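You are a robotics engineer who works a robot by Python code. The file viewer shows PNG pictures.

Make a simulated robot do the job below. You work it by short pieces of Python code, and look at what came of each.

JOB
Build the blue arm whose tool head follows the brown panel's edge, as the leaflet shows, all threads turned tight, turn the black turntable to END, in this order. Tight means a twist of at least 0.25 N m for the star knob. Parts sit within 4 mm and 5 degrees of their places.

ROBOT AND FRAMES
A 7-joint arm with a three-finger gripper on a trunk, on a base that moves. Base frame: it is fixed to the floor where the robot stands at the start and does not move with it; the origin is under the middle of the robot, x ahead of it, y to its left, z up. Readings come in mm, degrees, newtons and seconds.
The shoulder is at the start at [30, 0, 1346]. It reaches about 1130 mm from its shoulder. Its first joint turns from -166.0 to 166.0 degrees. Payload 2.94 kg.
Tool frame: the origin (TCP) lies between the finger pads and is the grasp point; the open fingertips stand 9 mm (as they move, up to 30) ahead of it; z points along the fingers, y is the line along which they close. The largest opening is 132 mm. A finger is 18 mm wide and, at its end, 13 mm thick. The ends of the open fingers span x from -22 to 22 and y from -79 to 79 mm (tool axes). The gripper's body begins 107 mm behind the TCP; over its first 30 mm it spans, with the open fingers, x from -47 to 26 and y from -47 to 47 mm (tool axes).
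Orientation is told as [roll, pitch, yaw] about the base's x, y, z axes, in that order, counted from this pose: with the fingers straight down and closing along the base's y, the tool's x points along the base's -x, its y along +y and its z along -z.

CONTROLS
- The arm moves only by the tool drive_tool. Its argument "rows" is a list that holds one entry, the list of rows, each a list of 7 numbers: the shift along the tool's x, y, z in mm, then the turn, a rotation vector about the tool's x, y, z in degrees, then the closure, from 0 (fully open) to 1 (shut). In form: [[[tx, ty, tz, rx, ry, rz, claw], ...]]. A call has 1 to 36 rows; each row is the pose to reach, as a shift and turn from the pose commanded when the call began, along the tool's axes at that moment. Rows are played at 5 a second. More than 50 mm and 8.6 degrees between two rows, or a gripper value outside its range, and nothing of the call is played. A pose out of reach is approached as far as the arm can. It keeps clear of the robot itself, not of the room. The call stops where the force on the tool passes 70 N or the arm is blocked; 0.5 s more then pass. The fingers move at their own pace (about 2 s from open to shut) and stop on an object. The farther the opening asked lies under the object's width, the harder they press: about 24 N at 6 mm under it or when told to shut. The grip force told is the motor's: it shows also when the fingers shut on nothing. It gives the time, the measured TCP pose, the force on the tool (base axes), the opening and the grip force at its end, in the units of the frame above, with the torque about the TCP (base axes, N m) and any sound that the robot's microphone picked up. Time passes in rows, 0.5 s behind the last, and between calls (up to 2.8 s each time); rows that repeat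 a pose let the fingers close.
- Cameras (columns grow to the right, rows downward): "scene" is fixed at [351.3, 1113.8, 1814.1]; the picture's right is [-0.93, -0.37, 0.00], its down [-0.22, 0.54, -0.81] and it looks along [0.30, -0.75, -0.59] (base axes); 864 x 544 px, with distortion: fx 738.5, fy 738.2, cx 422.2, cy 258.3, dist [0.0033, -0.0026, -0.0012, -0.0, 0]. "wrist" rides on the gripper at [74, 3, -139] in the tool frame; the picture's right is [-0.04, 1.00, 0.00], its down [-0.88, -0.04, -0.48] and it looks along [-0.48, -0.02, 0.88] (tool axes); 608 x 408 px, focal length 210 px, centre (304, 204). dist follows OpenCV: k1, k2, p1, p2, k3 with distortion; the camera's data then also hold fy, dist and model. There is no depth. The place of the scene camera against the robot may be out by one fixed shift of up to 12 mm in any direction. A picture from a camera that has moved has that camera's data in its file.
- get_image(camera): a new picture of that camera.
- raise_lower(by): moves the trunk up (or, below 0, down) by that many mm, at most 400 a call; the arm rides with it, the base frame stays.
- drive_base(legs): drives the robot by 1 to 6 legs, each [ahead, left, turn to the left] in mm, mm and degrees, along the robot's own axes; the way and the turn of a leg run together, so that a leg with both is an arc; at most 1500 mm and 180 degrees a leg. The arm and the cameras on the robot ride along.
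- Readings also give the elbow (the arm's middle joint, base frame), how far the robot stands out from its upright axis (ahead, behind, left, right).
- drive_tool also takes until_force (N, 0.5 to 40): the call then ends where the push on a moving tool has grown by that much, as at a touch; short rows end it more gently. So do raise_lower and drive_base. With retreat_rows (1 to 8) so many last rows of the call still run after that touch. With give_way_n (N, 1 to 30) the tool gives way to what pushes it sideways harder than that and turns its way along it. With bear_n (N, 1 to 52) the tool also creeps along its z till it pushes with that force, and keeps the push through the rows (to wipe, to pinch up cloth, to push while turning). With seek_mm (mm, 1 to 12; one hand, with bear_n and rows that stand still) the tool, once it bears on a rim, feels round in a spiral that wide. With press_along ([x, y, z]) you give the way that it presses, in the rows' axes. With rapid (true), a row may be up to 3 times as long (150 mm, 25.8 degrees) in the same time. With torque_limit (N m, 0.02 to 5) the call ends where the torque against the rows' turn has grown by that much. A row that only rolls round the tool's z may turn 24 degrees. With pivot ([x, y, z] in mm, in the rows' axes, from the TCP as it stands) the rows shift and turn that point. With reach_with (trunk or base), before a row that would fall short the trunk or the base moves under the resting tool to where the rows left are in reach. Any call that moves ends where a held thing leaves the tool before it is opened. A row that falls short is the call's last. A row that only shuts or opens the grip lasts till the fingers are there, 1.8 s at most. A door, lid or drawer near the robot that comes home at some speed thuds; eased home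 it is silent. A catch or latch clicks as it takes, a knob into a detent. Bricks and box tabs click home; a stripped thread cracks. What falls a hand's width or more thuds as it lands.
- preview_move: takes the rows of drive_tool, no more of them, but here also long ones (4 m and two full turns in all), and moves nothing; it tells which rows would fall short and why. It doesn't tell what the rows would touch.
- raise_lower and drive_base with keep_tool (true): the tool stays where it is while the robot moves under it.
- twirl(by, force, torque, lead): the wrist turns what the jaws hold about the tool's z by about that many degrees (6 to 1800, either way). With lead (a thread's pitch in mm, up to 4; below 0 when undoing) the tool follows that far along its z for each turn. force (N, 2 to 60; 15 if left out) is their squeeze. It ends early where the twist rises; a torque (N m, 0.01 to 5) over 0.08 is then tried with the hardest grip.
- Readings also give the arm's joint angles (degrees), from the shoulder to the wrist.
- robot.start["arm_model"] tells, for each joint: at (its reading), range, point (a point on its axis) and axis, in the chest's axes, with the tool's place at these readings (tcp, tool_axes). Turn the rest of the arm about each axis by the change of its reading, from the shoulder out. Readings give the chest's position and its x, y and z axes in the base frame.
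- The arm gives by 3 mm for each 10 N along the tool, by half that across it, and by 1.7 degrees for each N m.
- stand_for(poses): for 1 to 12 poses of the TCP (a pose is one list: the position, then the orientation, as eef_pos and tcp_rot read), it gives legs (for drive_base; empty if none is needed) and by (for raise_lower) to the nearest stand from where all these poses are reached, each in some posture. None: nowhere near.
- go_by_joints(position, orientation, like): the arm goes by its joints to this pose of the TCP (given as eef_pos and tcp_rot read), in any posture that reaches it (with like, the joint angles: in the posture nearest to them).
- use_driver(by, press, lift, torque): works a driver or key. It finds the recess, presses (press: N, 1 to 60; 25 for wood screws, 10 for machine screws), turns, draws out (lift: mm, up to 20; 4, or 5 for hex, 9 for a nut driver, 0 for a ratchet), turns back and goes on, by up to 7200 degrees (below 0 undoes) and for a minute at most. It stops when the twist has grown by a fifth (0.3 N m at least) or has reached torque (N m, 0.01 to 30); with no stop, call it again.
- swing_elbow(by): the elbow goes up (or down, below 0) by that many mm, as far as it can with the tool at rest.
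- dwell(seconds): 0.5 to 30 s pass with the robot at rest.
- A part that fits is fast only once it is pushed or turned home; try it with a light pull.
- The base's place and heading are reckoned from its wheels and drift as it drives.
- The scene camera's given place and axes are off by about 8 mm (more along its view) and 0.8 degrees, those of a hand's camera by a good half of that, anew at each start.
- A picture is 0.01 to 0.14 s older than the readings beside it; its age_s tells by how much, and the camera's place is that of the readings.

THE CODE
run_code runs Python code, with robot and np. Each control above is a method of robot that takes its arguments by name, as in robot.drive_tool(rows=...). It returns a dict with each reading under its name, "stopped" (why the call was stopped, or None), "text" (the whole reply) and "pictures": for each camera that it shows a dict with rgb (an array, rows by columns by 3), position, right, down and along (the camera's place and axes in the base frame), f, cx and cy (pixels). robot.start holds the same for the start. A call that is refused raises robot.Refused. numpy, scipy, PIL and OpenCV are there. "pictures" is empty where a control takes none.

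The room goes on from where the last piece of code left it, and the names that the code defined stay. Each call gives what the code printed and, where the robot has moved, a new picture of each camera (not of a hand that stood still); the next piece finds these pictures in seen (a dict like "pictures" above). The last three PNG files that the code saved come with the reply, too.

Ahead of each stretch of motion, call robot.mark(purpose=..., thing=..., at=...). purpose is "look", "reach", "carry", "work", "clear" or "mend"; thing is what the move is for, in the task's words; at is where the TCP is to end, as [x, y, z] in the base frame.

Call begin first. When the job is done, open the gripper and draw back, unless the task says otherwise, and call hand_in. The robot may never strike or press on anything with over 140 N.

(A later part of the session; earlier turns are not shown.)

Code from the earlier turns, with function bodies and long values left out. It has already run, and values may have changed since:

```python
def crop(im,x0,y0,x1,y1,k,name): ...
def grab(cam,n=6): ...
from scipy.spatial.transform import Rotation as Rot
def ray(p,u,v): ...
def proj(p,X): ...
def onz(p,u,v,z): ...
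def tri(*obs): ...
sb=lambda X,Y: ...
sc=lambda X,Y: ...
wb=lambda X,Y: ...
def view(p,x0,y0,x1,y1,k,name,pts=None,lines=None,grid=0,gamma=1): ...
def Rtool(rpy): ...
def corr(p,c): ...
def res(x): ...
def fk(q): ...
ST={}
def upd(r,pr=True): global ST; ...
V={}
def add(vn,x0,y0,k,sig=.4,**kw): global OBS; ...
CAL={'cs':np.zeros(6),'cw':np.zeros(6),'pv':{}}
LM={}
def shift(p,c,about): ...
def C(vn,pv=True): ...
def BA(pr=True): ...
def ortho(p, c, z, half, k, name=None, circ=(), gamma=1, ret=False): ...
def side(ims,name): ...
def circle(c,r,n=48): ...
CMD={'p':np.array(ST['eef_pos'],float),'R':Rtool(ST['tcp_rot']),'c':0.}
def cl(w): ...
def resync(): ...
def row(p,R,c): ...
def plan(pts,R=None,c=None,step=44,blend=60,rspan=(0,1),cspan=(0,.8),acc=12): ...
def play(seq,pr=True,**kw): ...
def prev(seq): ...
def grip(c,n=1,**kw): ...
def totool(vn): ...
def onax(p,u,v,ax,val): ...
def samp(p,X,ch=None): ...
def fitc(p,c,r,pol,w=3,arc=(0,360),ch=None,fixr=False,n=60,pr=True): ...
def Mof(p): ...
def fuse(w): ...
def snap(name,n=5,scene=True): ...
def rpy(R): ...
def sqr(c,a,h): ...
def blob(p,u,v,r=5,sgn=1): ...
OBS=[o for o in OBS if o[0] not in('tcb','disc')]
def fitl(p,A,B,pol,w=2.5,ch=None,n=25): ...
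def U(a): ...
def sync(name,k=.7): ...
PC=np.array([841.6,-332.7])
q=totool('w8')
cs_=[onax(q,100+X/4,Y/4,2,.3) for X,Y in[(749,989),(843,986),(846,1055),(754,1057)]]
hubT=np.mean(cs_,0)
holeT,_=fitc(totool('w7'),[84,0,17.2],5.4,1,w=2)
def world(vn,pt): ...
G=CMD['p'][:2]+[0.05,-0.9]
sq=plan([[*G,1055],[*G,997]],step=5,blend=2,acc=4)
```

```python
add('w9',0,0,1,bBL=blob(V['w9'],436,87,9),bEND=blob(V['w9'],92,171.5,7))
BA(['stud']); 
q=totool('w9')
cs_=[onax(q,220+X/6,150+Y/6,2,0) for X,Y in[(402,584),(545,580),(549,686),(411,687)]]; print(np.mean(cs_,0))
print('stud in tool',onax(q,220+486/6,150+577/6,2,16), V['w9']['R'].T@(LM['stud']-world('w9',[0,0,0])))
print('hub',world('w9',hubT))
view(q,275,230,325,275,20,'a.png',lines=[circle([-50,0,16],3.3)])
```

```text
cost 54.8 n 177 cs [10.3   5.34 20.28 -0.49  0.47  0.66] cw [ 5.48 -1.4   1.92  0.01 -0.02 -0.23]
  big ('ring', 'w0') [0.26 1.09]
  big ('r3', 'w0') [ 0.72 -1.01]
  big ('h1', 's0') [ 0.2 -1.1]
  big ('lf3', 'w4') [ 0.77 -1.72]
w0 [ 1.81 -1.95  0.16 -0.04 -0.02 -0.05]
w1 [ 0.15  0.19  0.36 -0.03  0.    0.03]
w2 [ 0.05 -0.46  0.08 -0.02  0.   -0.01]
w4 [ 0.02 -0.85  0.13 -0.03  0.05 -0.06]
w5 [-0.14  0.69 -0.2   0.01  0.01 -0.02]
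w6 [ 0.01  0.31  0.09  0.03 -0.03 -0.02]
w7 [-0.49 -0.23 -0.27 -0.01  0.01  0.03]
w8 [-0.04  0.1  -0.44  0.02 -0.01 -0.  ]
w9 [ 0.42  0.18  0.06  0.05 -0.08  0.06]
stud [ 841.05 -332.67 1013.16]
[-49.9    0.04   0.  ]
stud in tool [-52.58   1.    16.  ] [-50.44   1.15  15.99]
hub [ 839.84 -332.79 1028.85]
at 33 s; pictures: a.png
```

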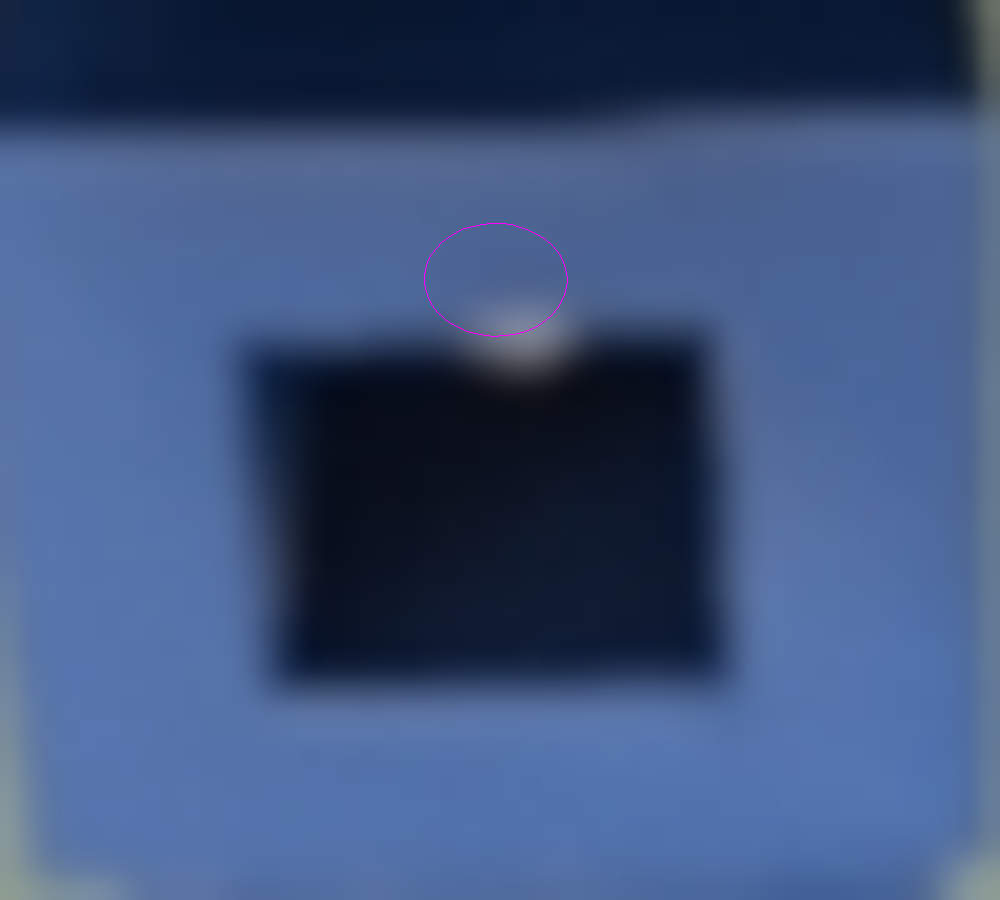

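```python
sync('9',1)
G=CMD['p'][:2]+[1.4,-.1]
sq=[(np.array([*G,CMD['p'][2]]),CMD['R'],CMD['c'])]+[(np.array([*G,z]),CMD['R'],CMD['c']) for z in [1028,1026,1023,1019,1015,1011,1007,1004,1002,1000,998]]
play(sq,until_force=5)
snap('10')
view(C('w10'),220,150,400,330,6,'a.png',grid=10,pts=[LM['stud']])
view(C('s10'),400,90,520,240,7,'c.png',grid=10)
```

```text
t 35.6 pos [819.5, -288.8, 1003.0] rot [-0.1, 0.1, -63.8] F [-0.3, 2.4, -6.9] M [0.0, -0.02, 0.02] w 42.1 gf 24.0 stop stopped in row 12: the force on the tool changed by as much as was asked; the commanded pose now lies on the row's line, as far along as the tool got
   > joints allow a turn about the tool's z of: [150.0, -190.0]
   > stopped in row 12: the force on the tool changed by as much as was asked; the commanded pose now lies on the row's line, as far along as the tool got
snap 10 tcp [ 818.85 -287.94 1002.27] raw [ 818.41 -287.36 1001.78] cmd [ 819.54 -289.16 1005.07] rpy [ -0.11   0.1  -63.85]
at 36 s; pictures: scene, wrist, a.png, c.png
```

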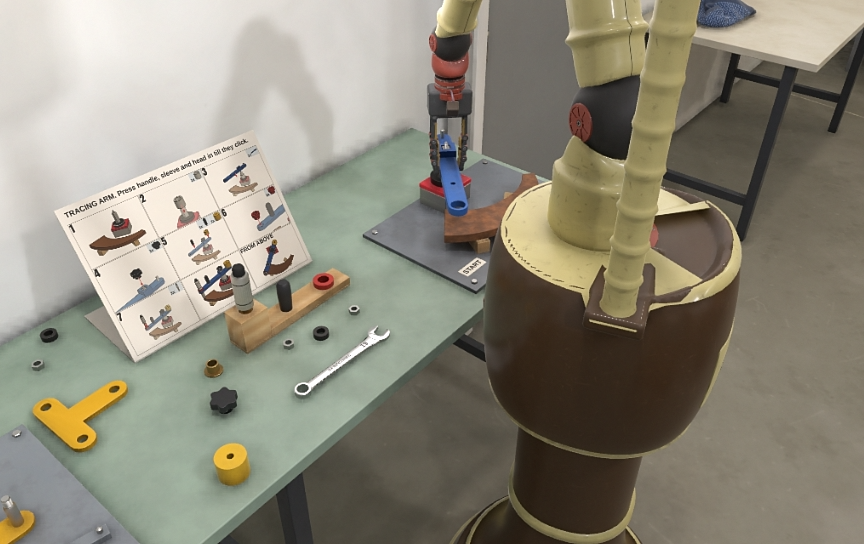

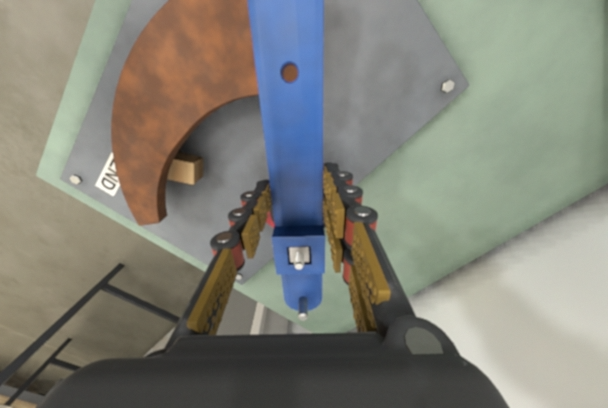

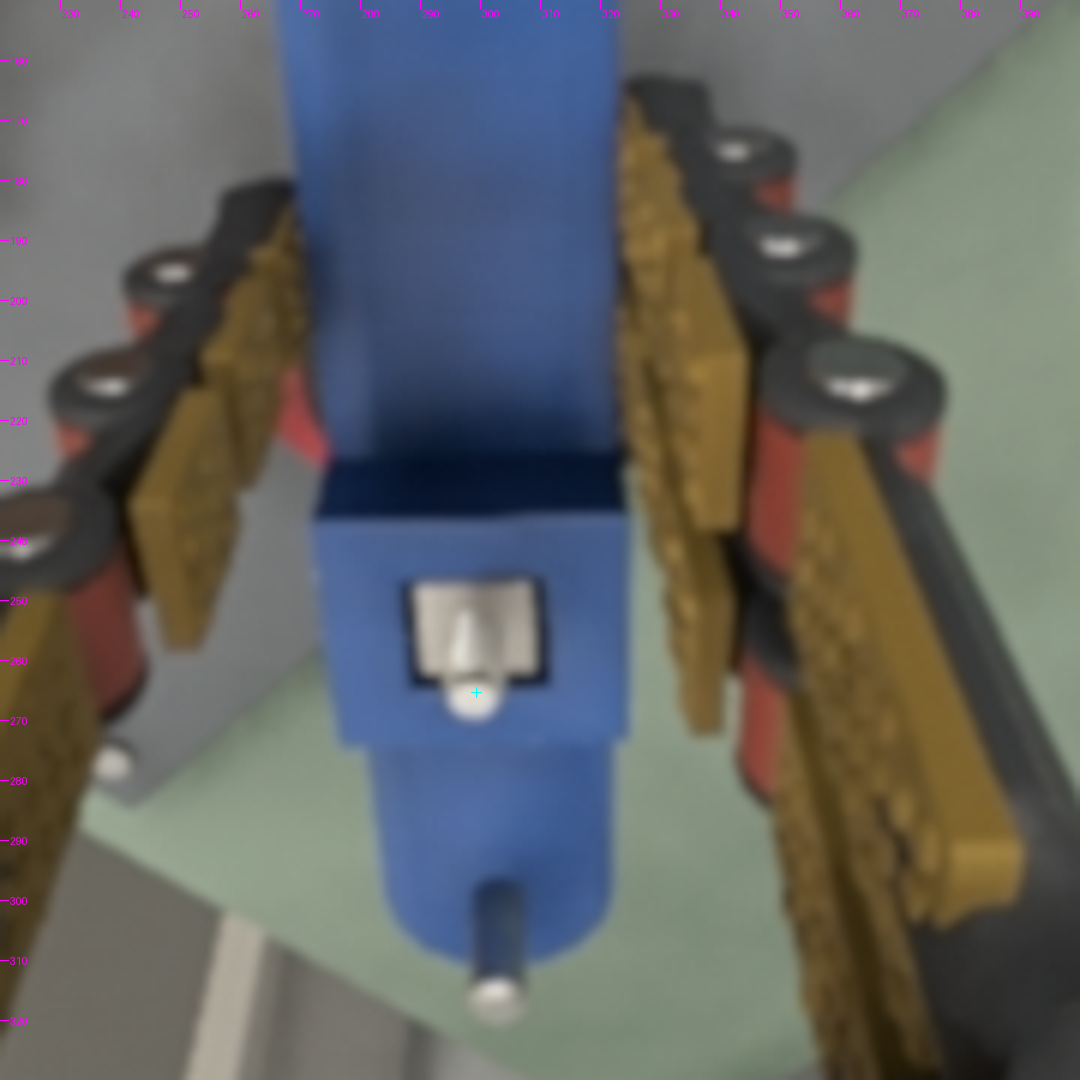

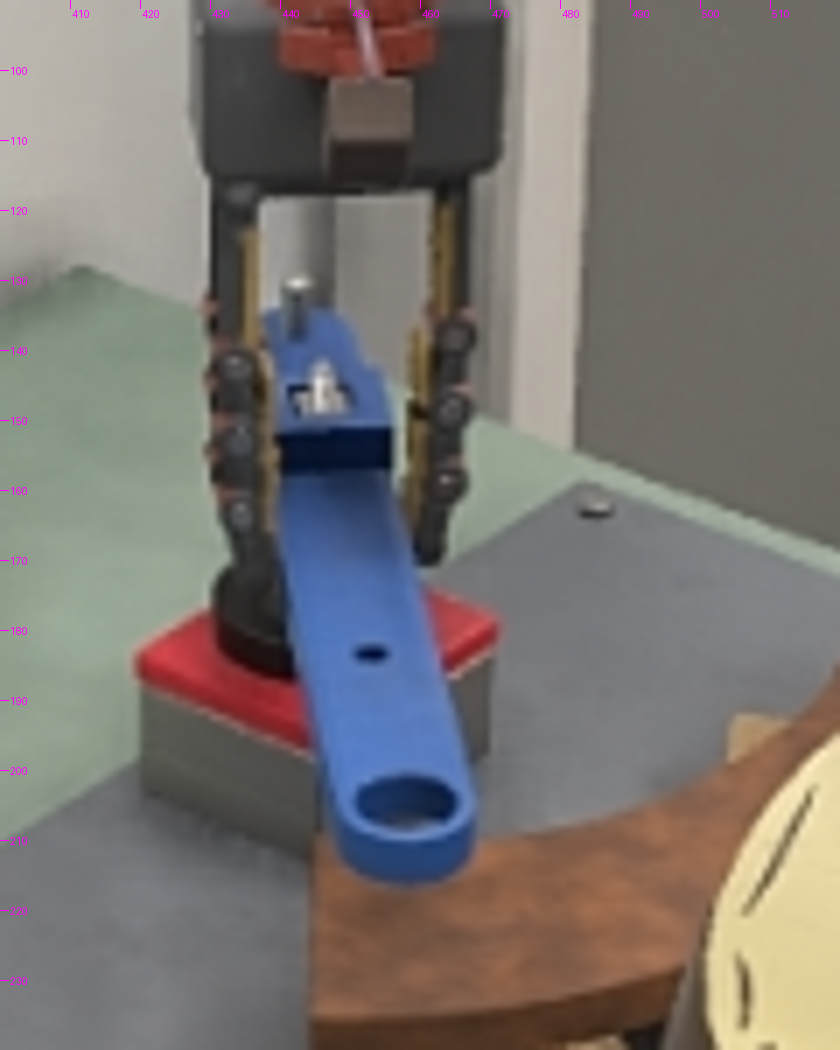

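```python
add('w10',0,0,1,bBL=blob(V['w10'],447.5,86,10),bEND=blob(V['w10'],75,179.5,8))
add('w10',220,150,6,stud=(473,699),sig=.3)
BA(['stud','knob','yel','headtop']); 
side([ortho(C('s10'),LM['knob'],LM['knob'][2],45,7,gamma=.6,circ=(22,)),ortho(C('w1'),LM['knob'],LM['knob'][2],45,7,gamma=.6,circ=(22,))],'a.png')
view(C('s10'),195,350,265,430,12,'b.png',grid=10,gamma=.6,lines=[circle([*LM['knob'][:2],849],9)])
```

```text
cost 55.9 n 183 cs [10.54  5.46 20.3  -0.49  0.47  0.65] cw [ 5.39 -1.54  1.81  0.02 -0.02 -0.24]
  big ('ring', 'w0') [0.25 1.09]
  big ('r3', 'w0') [ 0.7  -0.98]
  big ('h1', 's0') [ 0.2 -1.1]
  big ('lf3', 'w4') [ 0.77 -1.75]
w0 [ 1.78 -2.01  0.2  -0.04 -0.03 -0.06]
w1 [ 0.17  0.19  0.38 -0.03 -0.    0.03]
w10 [ 0.05  0.47 -0.16  0.02 -0.01  0.03]
w2 [ 0.05 -0.5   0.08 -0.03  0.   -0.01]
w4 [-0.01 -1.02  0.16 -0.02  0.04 -0.06]
w5 [-0.09  0.47 -0.07  0.02  0.02 -0.01]
w6 [-0.01  0.29  0.09  0.03 -0.03 -0.02]
w7 [-0.52 -0.25 -0.27 -0.01  0.01  0.03]
w8 [-0.05  0.01 -0.44  0.01 -0.01 -0.01]
w9 [ 0.41  0.09  0.04  0.03 -0.08  0.05]
stud [ 840.78 -332.61 1013.71]
knob [970.78 414.67 872.8 ]
yel [885.28 523.72 889.22]
headtop [1020.02  250.16 1019.75]
at 36 s; pictures: a.png, b.png
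```

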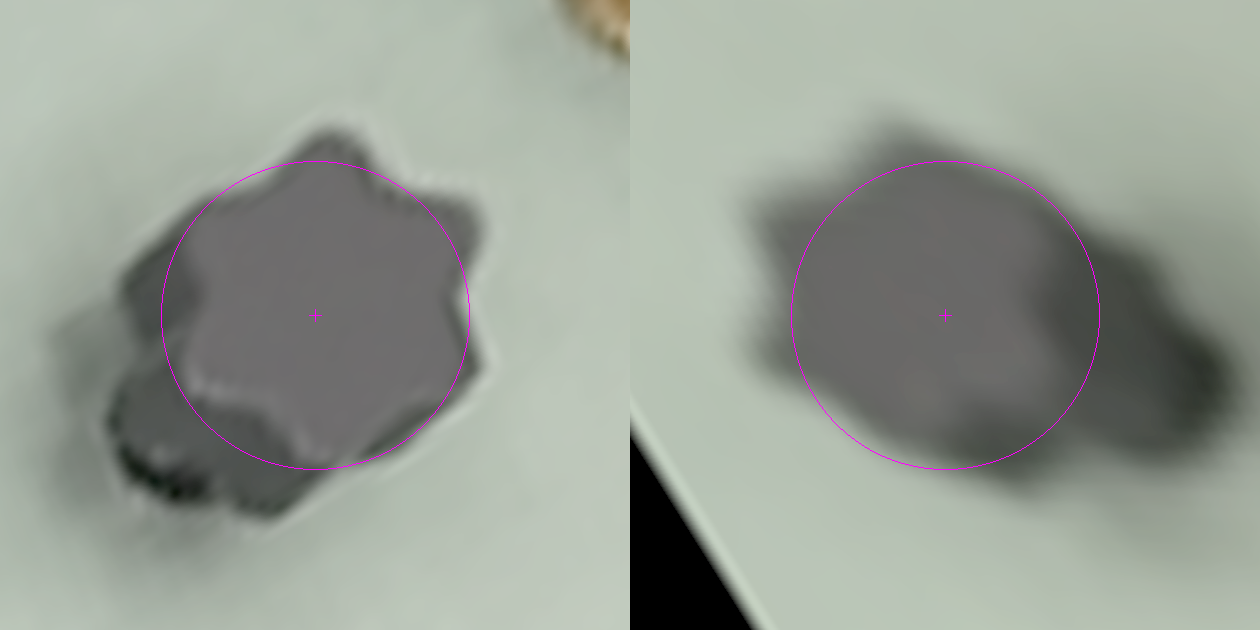

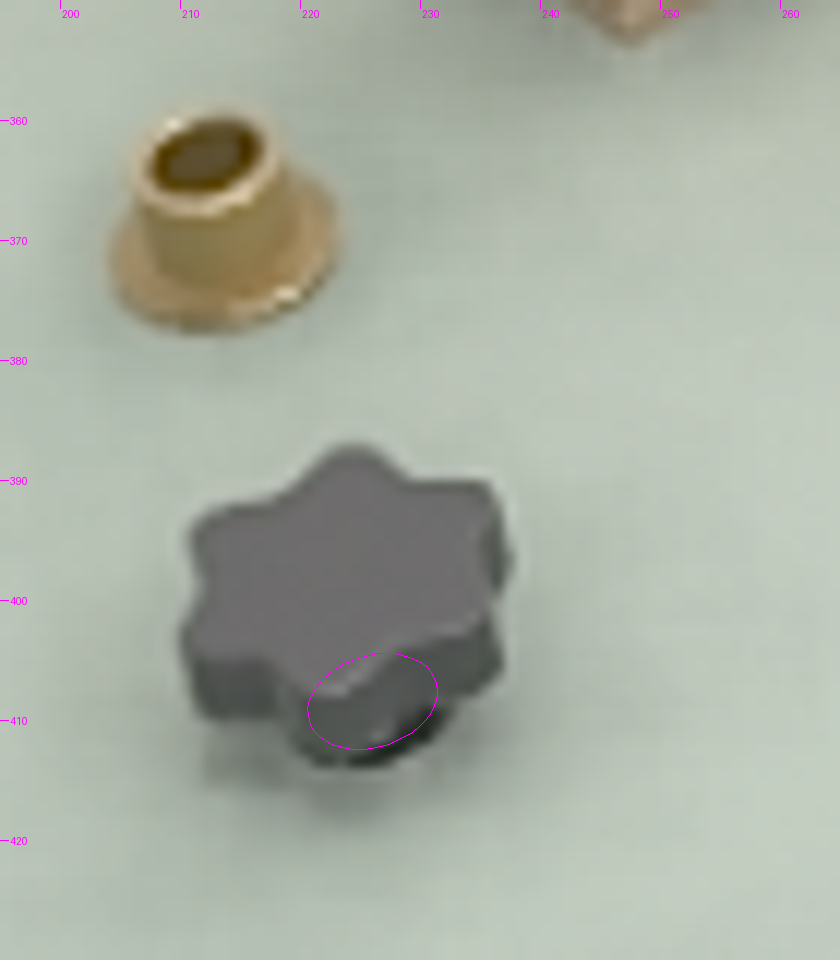

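```python
def play(seq,pr=True,**kw):
    r=upd(robot.drive_tool(rows=[[row(*q) for q in seq]],**kw),pr)
    CMD['p'],CMD['R'],CMD['c']=np.array(seq[-1][0],float),seq[-1][1],seq[-1][2]
    if r['stopped'] or 'bear_n' in kw or 'give_way_n' in kw: resync()
    return r
sync('10',1)
robot.mark(purpose='clear',thing='blue arm',at=[819,-288,1070])
grip(cl(68))
robot.mark(purpose='reach',thing='star knob',at=[971,415,884])
play(plan([[*CMD['p'][:2],1095],[935,330,1080],[971,415,1020],[971,415,935]],R=-2,blend=[45,70,50],rspan=(.08,.8)))
snap('11')
view(C('w11'),220,90,400,270,6,'a.png',grid=10,gamma=.6)
view(C('s11'),400,110,520,240,7,'c.png',grid=10)
```

```text
t 36.6 pos [820.2, -288.1, 1001.3] rot [-0.1, 0.2, -63.8] F [0.1, -0.7, 0.7] M [-0.01, 0.03, -0.01] w 67.4 gf 0.1 stop None
   > mean force: [-1.05, 0.77, -1.44]
   > joints allow a turn about the tool's z of: [150.0, -190.0]
t 42.4 pos [971.7, 414.9, 933.4] rot [-0.1, 0.0, -2.2] F [-0.5, 0.2, -0.4] M [0.02, 0.01, -0.01] w 67.4 gf 0.0 stop None
   > joints allow a turn about the tool's z of: [140.0, -200.0]
snap 11 tcp [971.42 415.47 933.86] raw [971.23 415.86 934.17] cmd [971. 415. 935.] rpy [-0.1  -0.03 -2.18]
at 42 s; pictures: scene, wrist, a.png, c.png
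```

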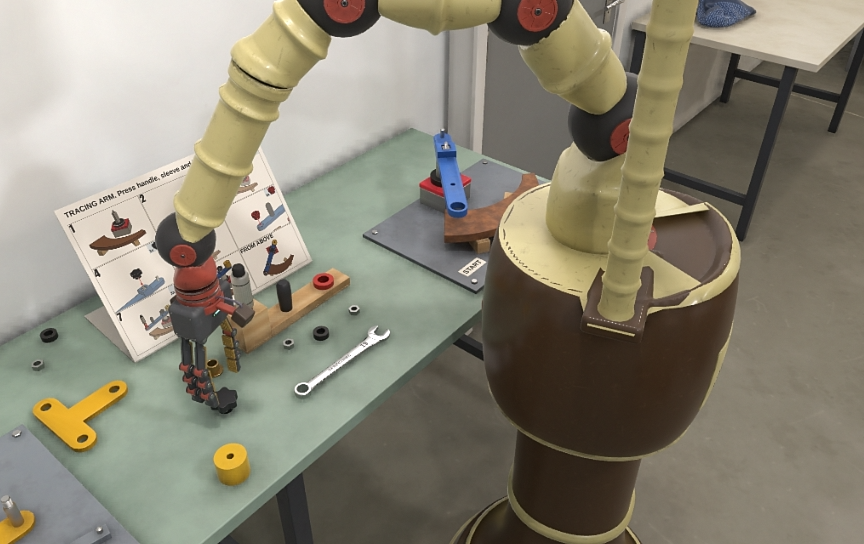

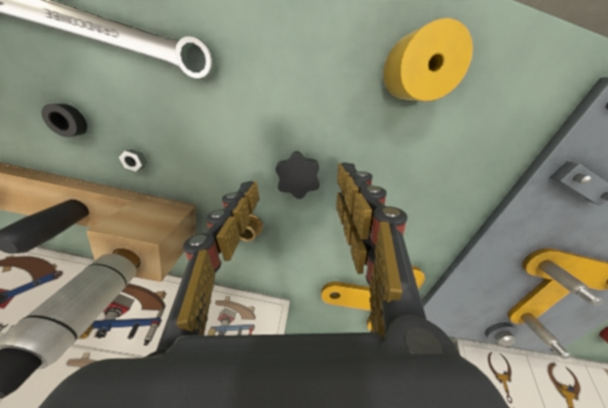

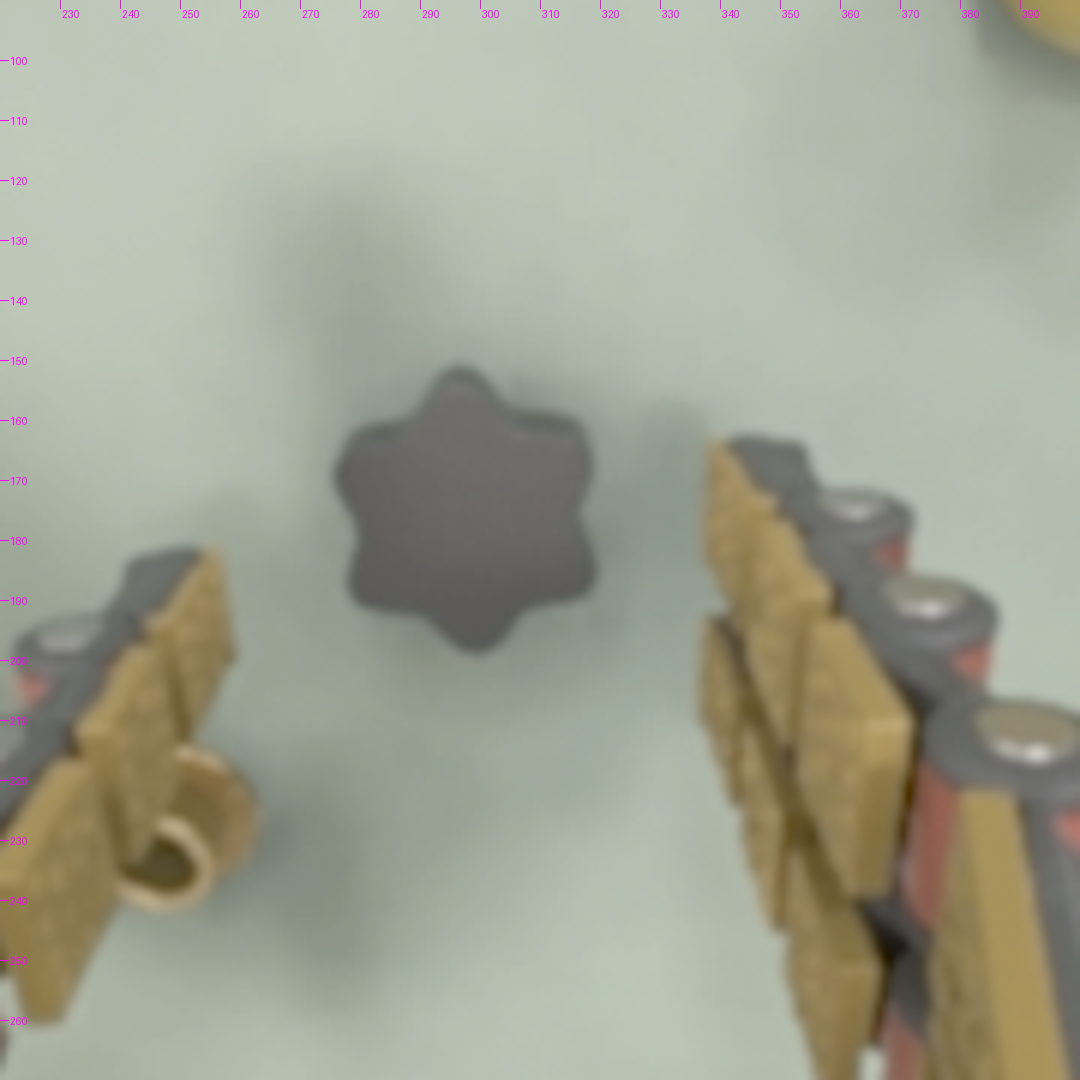

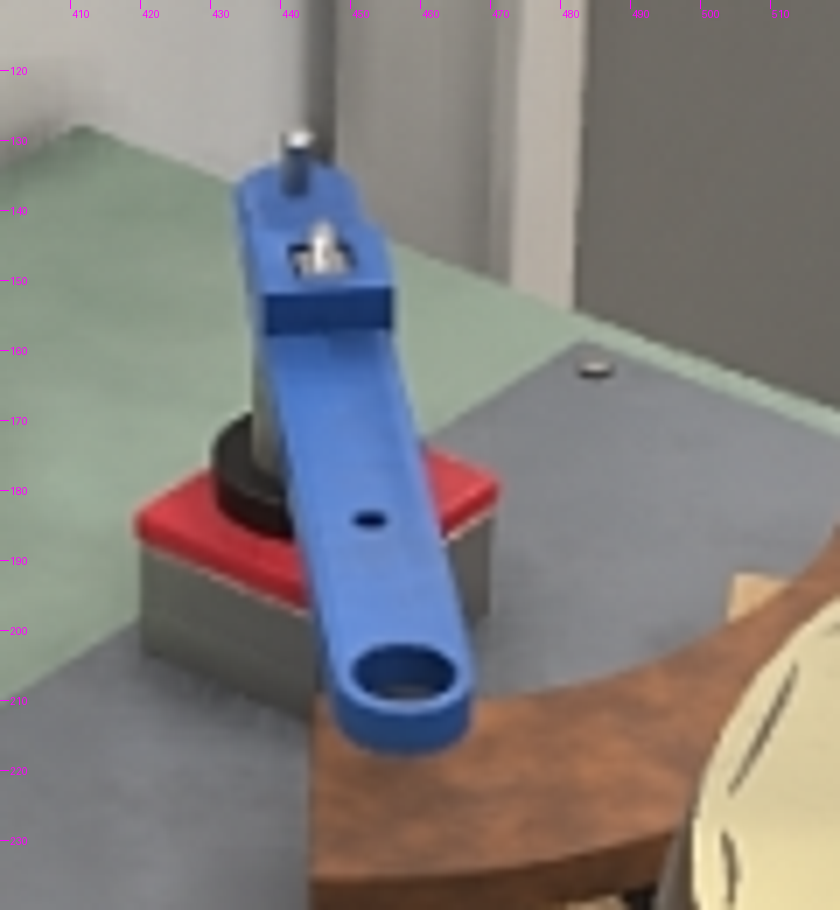

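```python
OBS=[o for o in OBS if o[0]!='knob']
add('s10',195,350,12,knob=(340,567),sig=.3)
add('w11',220,90,6,knob=(469,523),sig=.3)
add('w11',0,0,1,yel=blob(V['w11'],435.5,62,11,-1),nut2=(130,161),ring=(193.5,57),sig=.5)
BA(['knob','yel','stud','nut2','ring'])
view(C('w11'),265,140,335,210,12,'a.png',gamma=.6,lines=[circle(LM['knob'],24.5)]+[[LM['knob'],LM['knob']+[*(26*U(-1+60*k)),0]] for k in range(6)])
view(C('w11'),0,150,230,408,5,'b.png',grid=20)
view(C('w11'),370,0,490,130,8,'c.png',grid=20,lines=[circle(LM['yel'],25),circle([*LM['yel'][:2],849],25)])
```

```text
cost 57.3 n 189 cs [ 8.65  6.29 19.12 -0.47  0.53  0.65] cw [ 5.66 -1.54  1.85  0.02 -0.08 -0.23]
  big ('ring', 'w0') [0.43 1.11]
  big ('r3', 'w0') [ 0.7 -1. ]
  big ('h1', 's0') [ 0.22 -1.13]
  big ('lf3', 'w4') [ 0.79 -1.76]
w0 [ 1.39 -1.46  0.22 -0.06 -0.03 -0.08]
w1 [ 0.12  0.3   0.46 -0.02  0.01  0.03]
w10 [ 0.04  0.47 -0.2   0.03 -0.02  0.03]
w11 [-0.1  -0.05  0.22 -0.02  0.01  0.  ]
w2 [ 0.12 -0.62  0.05 -0.03 -0.   -0.02]
w4 [ 0.01 -1.03  0.19 -0.02  0.03 -0.06]
w5 [-0.16  0.43 -0.08  0.02  0.02 -0.01]
w6 [ 0.05  0.33  0.    0.03 -0.03 -0.03]
w7 [-0.47 -0.27 -0.39 -0.02  0.01  0.03]
w8 [-0.03  0.02 -0.46  0.01 -0.01 -0.01]
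w9 [ 0.42  0.1   0.02  0.04 -0.08  0.05]
knob [971.73 415.19 875.74]
yel [886.58 523.67 887.63]
stud [ 840.85 -332.61 1013.61]
nut2 [947.72 240.28 857.91]
ring [865.39 336.58 858.83]
at 42 s; pictures: a.png, b.png, c.png
```

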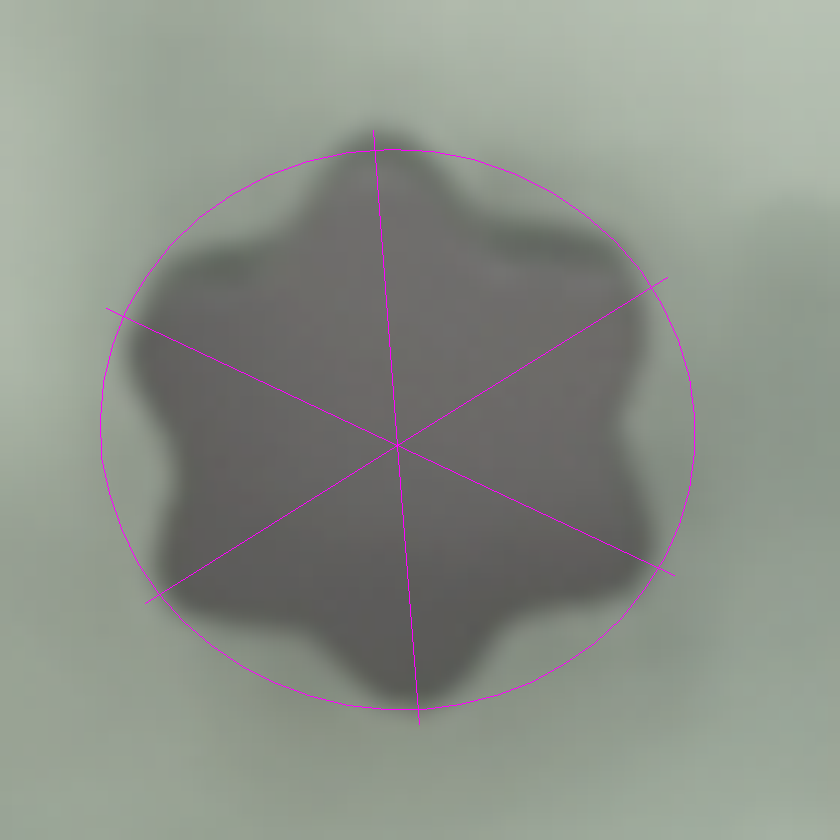

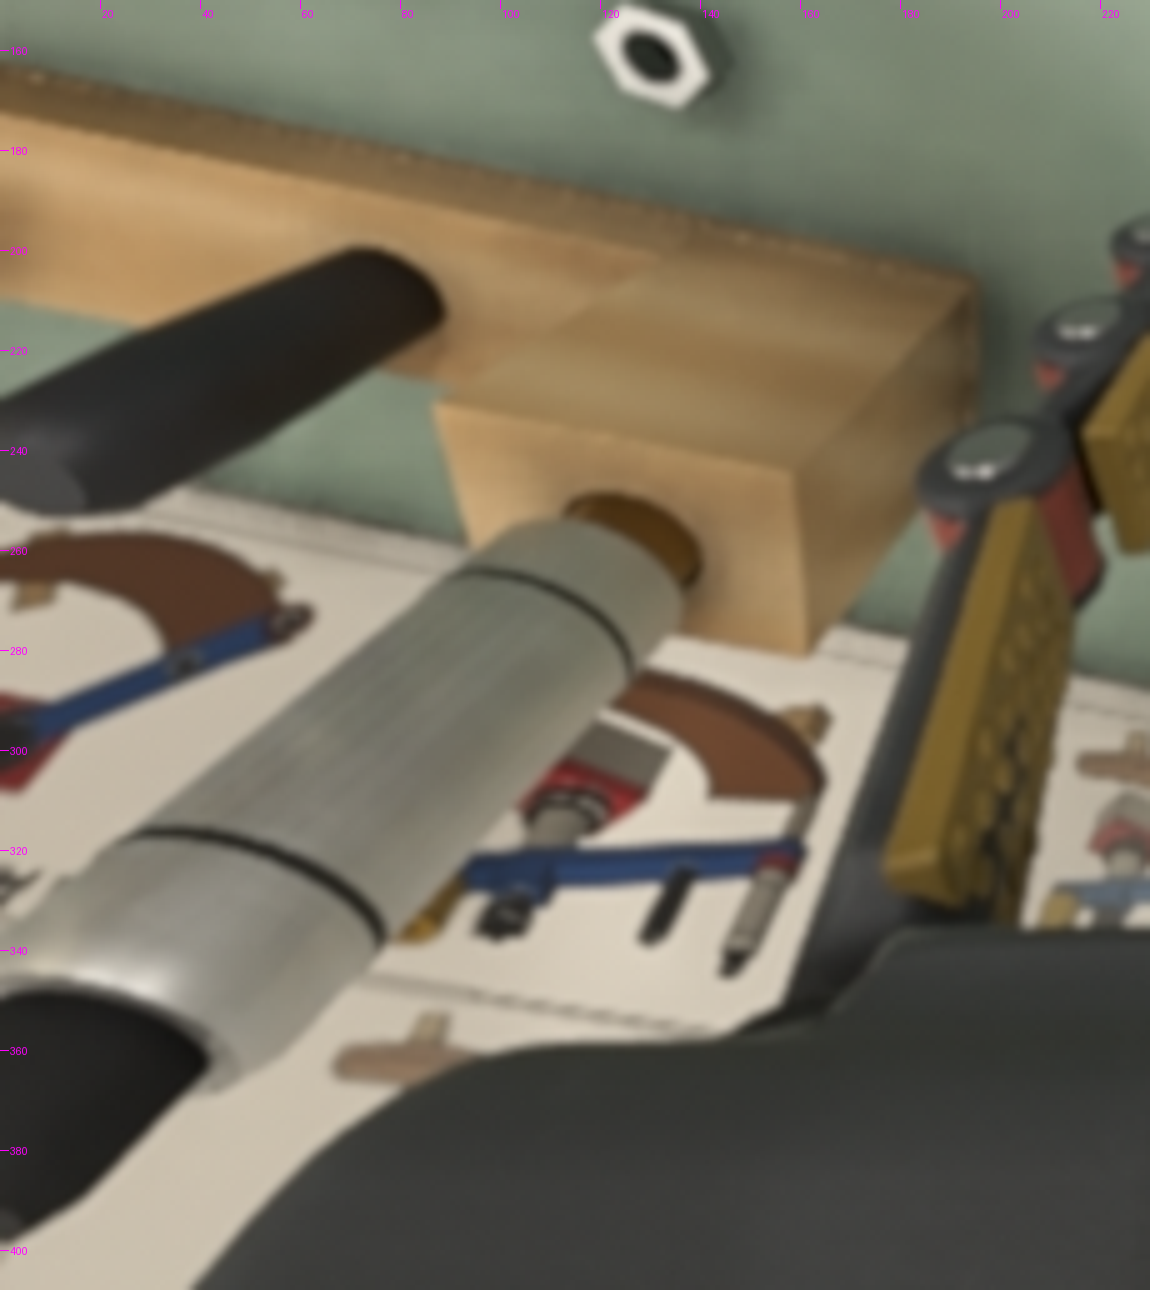

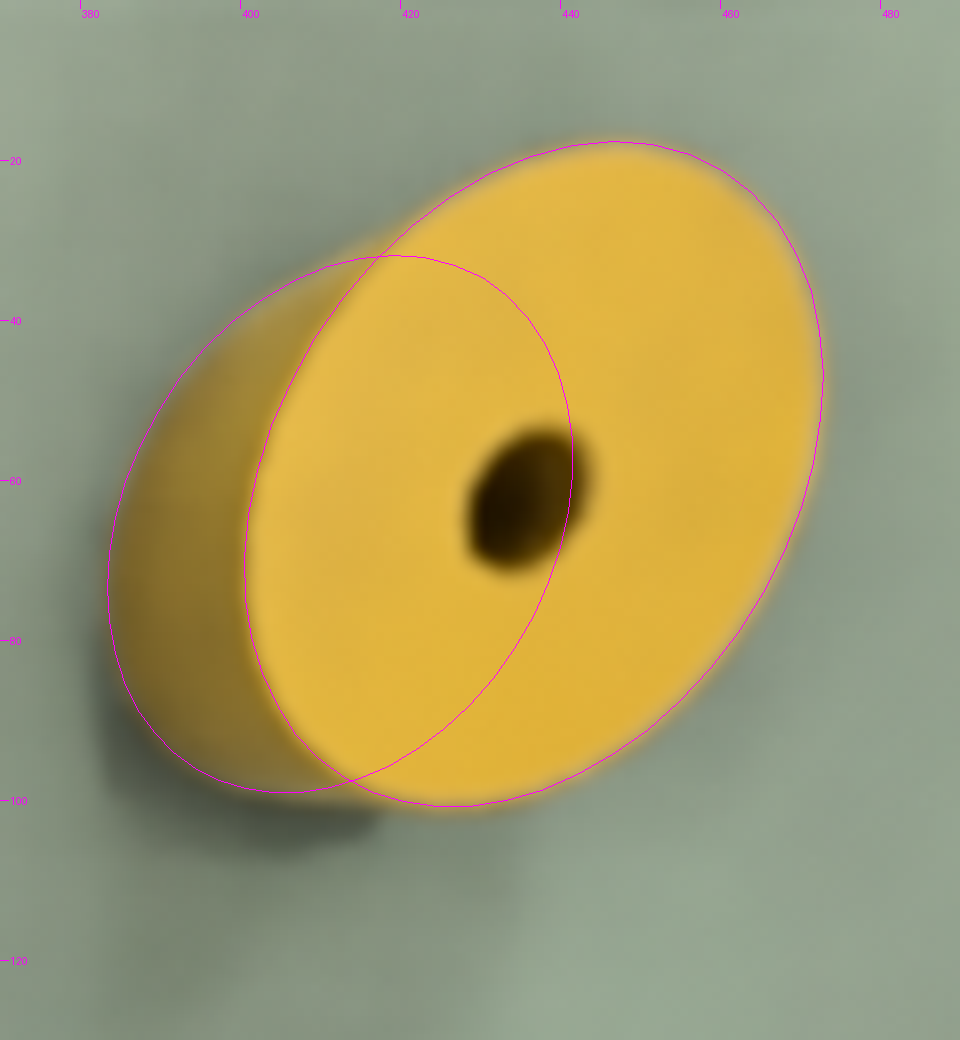

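```python
sync('11')
sq=plan([[971.8,415.2,885.7]],R=-1.5,c=cl(56),cspan=(.2,1),acc=8)
play(sq+[(sq[-1][0],sq[-1][1],cl(30))]*4)
snap('12')
view(totool('w12'),245,135,350,240,9,'a.png',gamma=.6,lines=[circle([0,0,10],24)]+[[[0,0,10],[*(26*U(60*k)),10]] for k in range(6)])
if 38<ST['grip_width']<50:
    sync('12')
    robot.mark(purpose='carry',thing='star knob',at=[841,-332.6,1050])
    sq=plan([[968,410,1060],[930,230,1095],[841,-332.6,1095],[841,-332.6,1066]],R=105,blend=[70,70,25],rspan=(.15,.95))
    prev(sq)
    r=play(sq); print(r['joint angles'])
    snap('13')
    view(C('w13'),0,0,608,408,2,'b.png',pts=[LM[k] for k in('bBL','bBR','bST','bEND','stud','p1','p2','p3','p4','r1','r2','r3','r4')])
    view(C('s13'),400,90,500,200,8,'c.png',grid=10)
```

```text
t 45.4 pos [973.7, 414.1, 885.4] rot [-0.2, 0.0, -1.4] F [0.1, 1.9, 0.2] M [0.02, -0.01, -0.01] w 41.6 gf 23.9 stop None
   > mean force: [-0.34, 0.35, -0.08]
   > joints allow a turn about the tool's z of: [140.0, -200.0]
snap 12 tcp [973.13 414.87 885.86] raw [972.75 415.39 886.16] cmd [971.8 415.2 885.7] rpy [-0.26 -0.02 -1.43]
25 every row is in reach
t 51.6 pos [842.3, -333.6, 1062.8] rot [0.3, -0.3, 105.0] F [0.6, -0.3, -0.6] M [-0.02, 0.03, -0.01] w 41.6 gf 23.9 stop None
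   > joints allow a turn about the tool's z of: [320.0, -20.0]
[47.1, 25.4, 32.7, 83.0, -0.1, 39.0, -152.4]
snap 13 tcp [ 841.91 -332.31 1062.9 ] raw [ 841.64 -331.45 1062.96] cmd [ 841.  -332.6 1066. ] rpy [  0.28  -0.34 105.02]
at 52 s; pictures: scene, wrist, a.png, b.png, c.png
```

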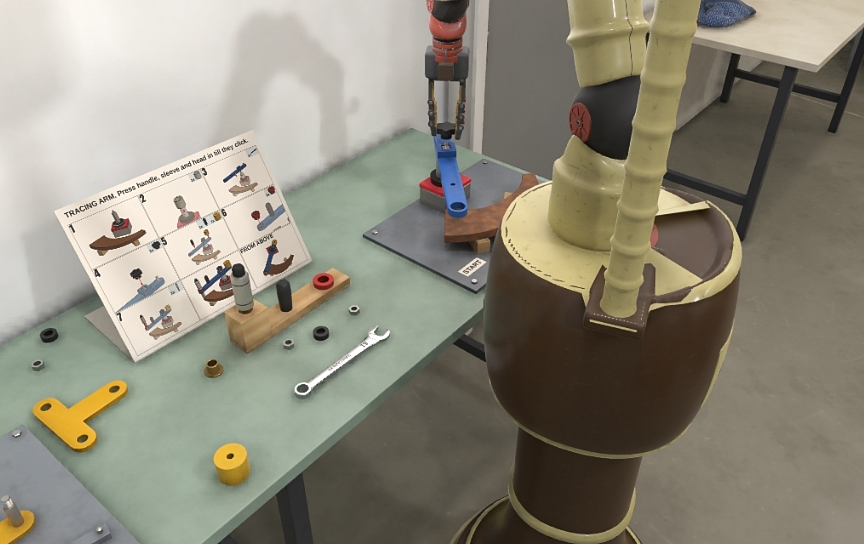

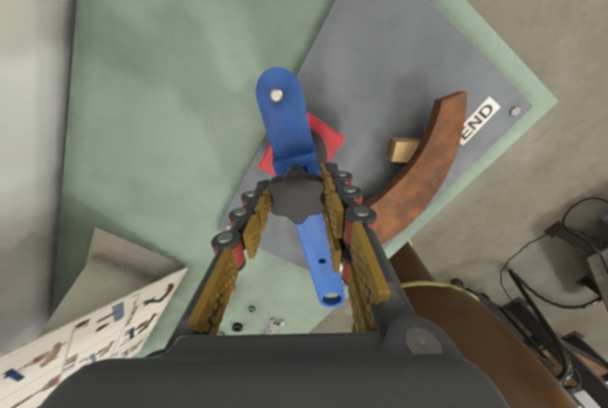

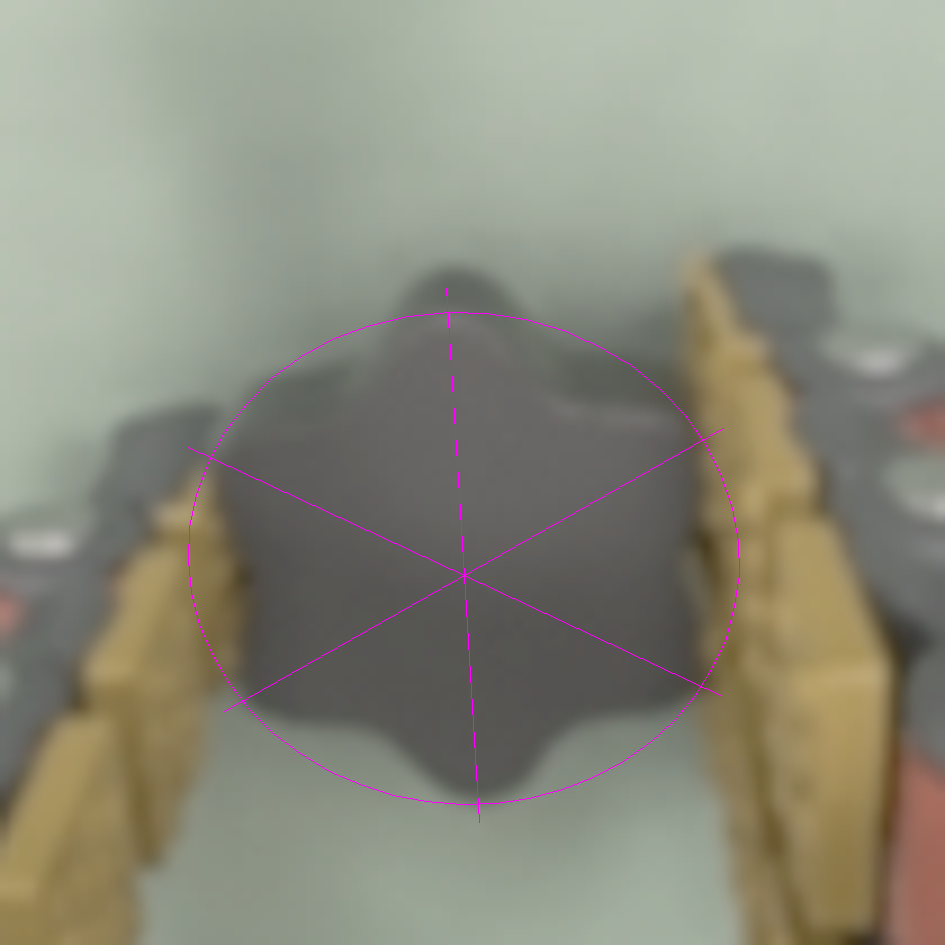

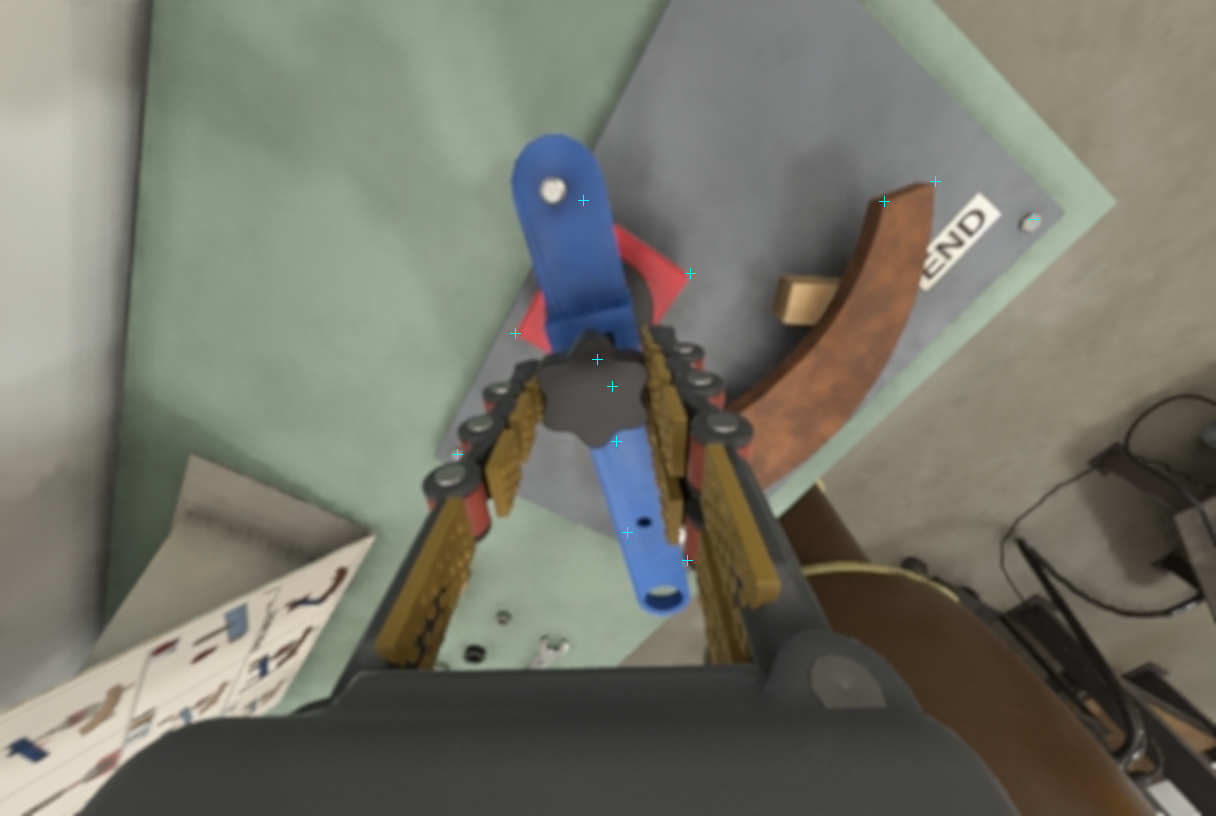

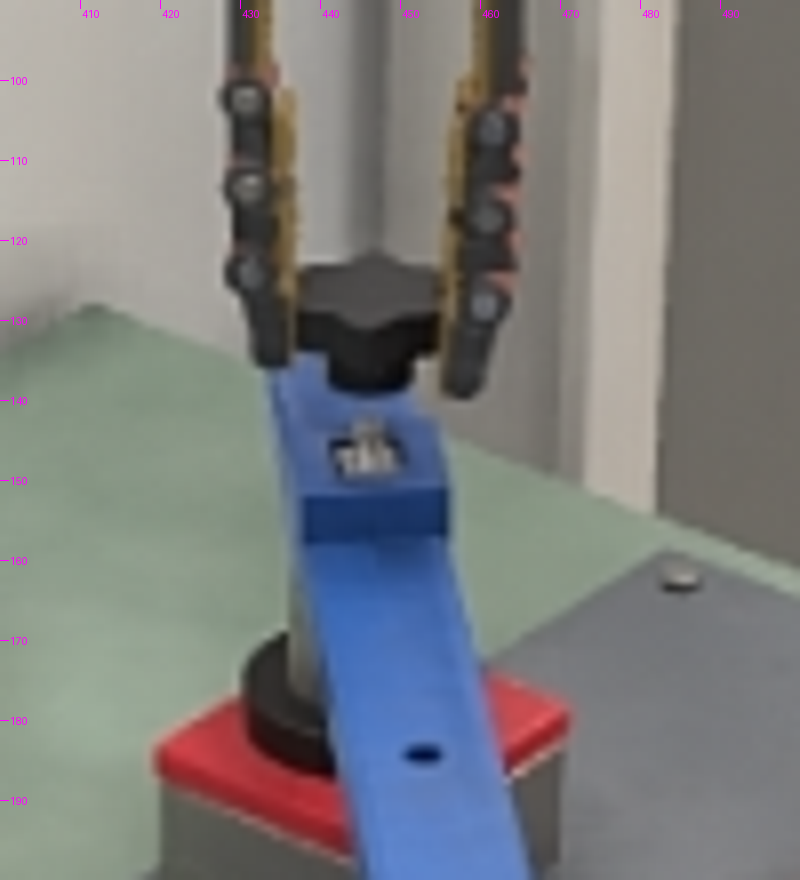

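```python
add('w13',0,0,1,bEND=blob(V['w13'],515,111,8))
add('w13',0,0,2,p4=(935,181),p3=(882,201),r3=(690,274),r1=(517,333),sig=.6)
BA(['stud']); 
print(world('w13',[0,0,38]))
def syncw(name):
    w=V['w'+name]; c=CAL['pv'].get('w'+name,np.zeros(6)); CMD['p']=w['tcp']+c[:3]; CMD['R']=Rot.from_rotvec(np.radians(c[3:])).as_matrix()@w['R']
syncw('13')
PC=LM['stud'][:2].copy()
play(plan([[*PC,1058],[*PC,1044]],R=105,step=2.5,blend=2,acc=2.5),until_force=3)
snap('14')
view(C('s14'),420,100,480,170,12,'c.png',grid=10)
view(totool('w14'),245,115,350,240,8,'a.png',gamma=.6,lines=[circle([0,0,10],24)]+[[[0,0,10],[*(26*U(60*k)),10]] for k in range(6)])
```

```text
cost 62.0 n 199 cs [ 8.7   6.32 19.24 -0.47  0.53  0.64] cw [ 5.81 -1.48  1.66  0.05 -0.09 -0.25]
  big ('ring', 'w0') [0.43 1.12]
  big ('r3', 'w0') [ 0.67 -1.01]
  big ('h1', 's0') [ 0.21 -1.15]
  big ('lf3', 'w4') [ 0.8  -1.75]
w0 [ 1.52 -1.41  0.25 -0.04 -0.05 -0.09]
w1 [ 0.22  0.32  0.47 -0.01 -0.01  0.03]
w10 [-0.01  0.51 -0.19  0.03 -0.01  0.01]
w11 [-0.12 -0.05  0.18 -0.02  0.01  0.  ]
w13 [-0.04 -0.06  0.1  -0.01 -0.03  0.05]
w2 [ 0.11 -0.66  0.04 -0.03 -0.   -0.02]
w4 [ 0.05 -1.07  0.11 -0.02  0.03 -0.07]
w5 [-0.18  0.44 -0.08  0.02  0.02 -0.02]
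w6 [ 0.06  0.34 -0.    0.03 -0.03 -0.03]
w7 [-0.48 -0.29 -0.38 -0.02  0.01  0.03]
w8 [ 0.01  0.02 -0.48  0.01 -0.01 -0.01]
w9 [ 0.36  0.13  0.    0.04 -0.08  0.03]
stud [ 840.87 -332.47 1013.72]
[ 841.65 -332.21 1025.  ]
t 53.8 pos [840.1, -332.7, 1049.6] rot [-0.3, 0.0, 105.1] F [0.3, 1.7, -1.0] M [0.1, 0.01, 0.01] w 41.6 gf 23.8 stop stopped in row 8: the force on the tool changed by as much as was asked; the commanded pose now lies on the row's line, as far along as the tool got
   > joints allow a turn about the tool's z of: [320.0, -20.0]
   > stopped in row 8: the force on the tool changed by as much as was asked; the commanded pose now lies on the row's line, as far along as the tool got
snap 14 tcp [ 840.16 -332.13 1050.08] raw [ 840.2  -331.74 1050.41] cmd [ 840.1 -332.7 1049.6] rpy [ -0.23  -0.04 105.05]
at 54 s; pictures: scene, wrist, c.png, a.png
```

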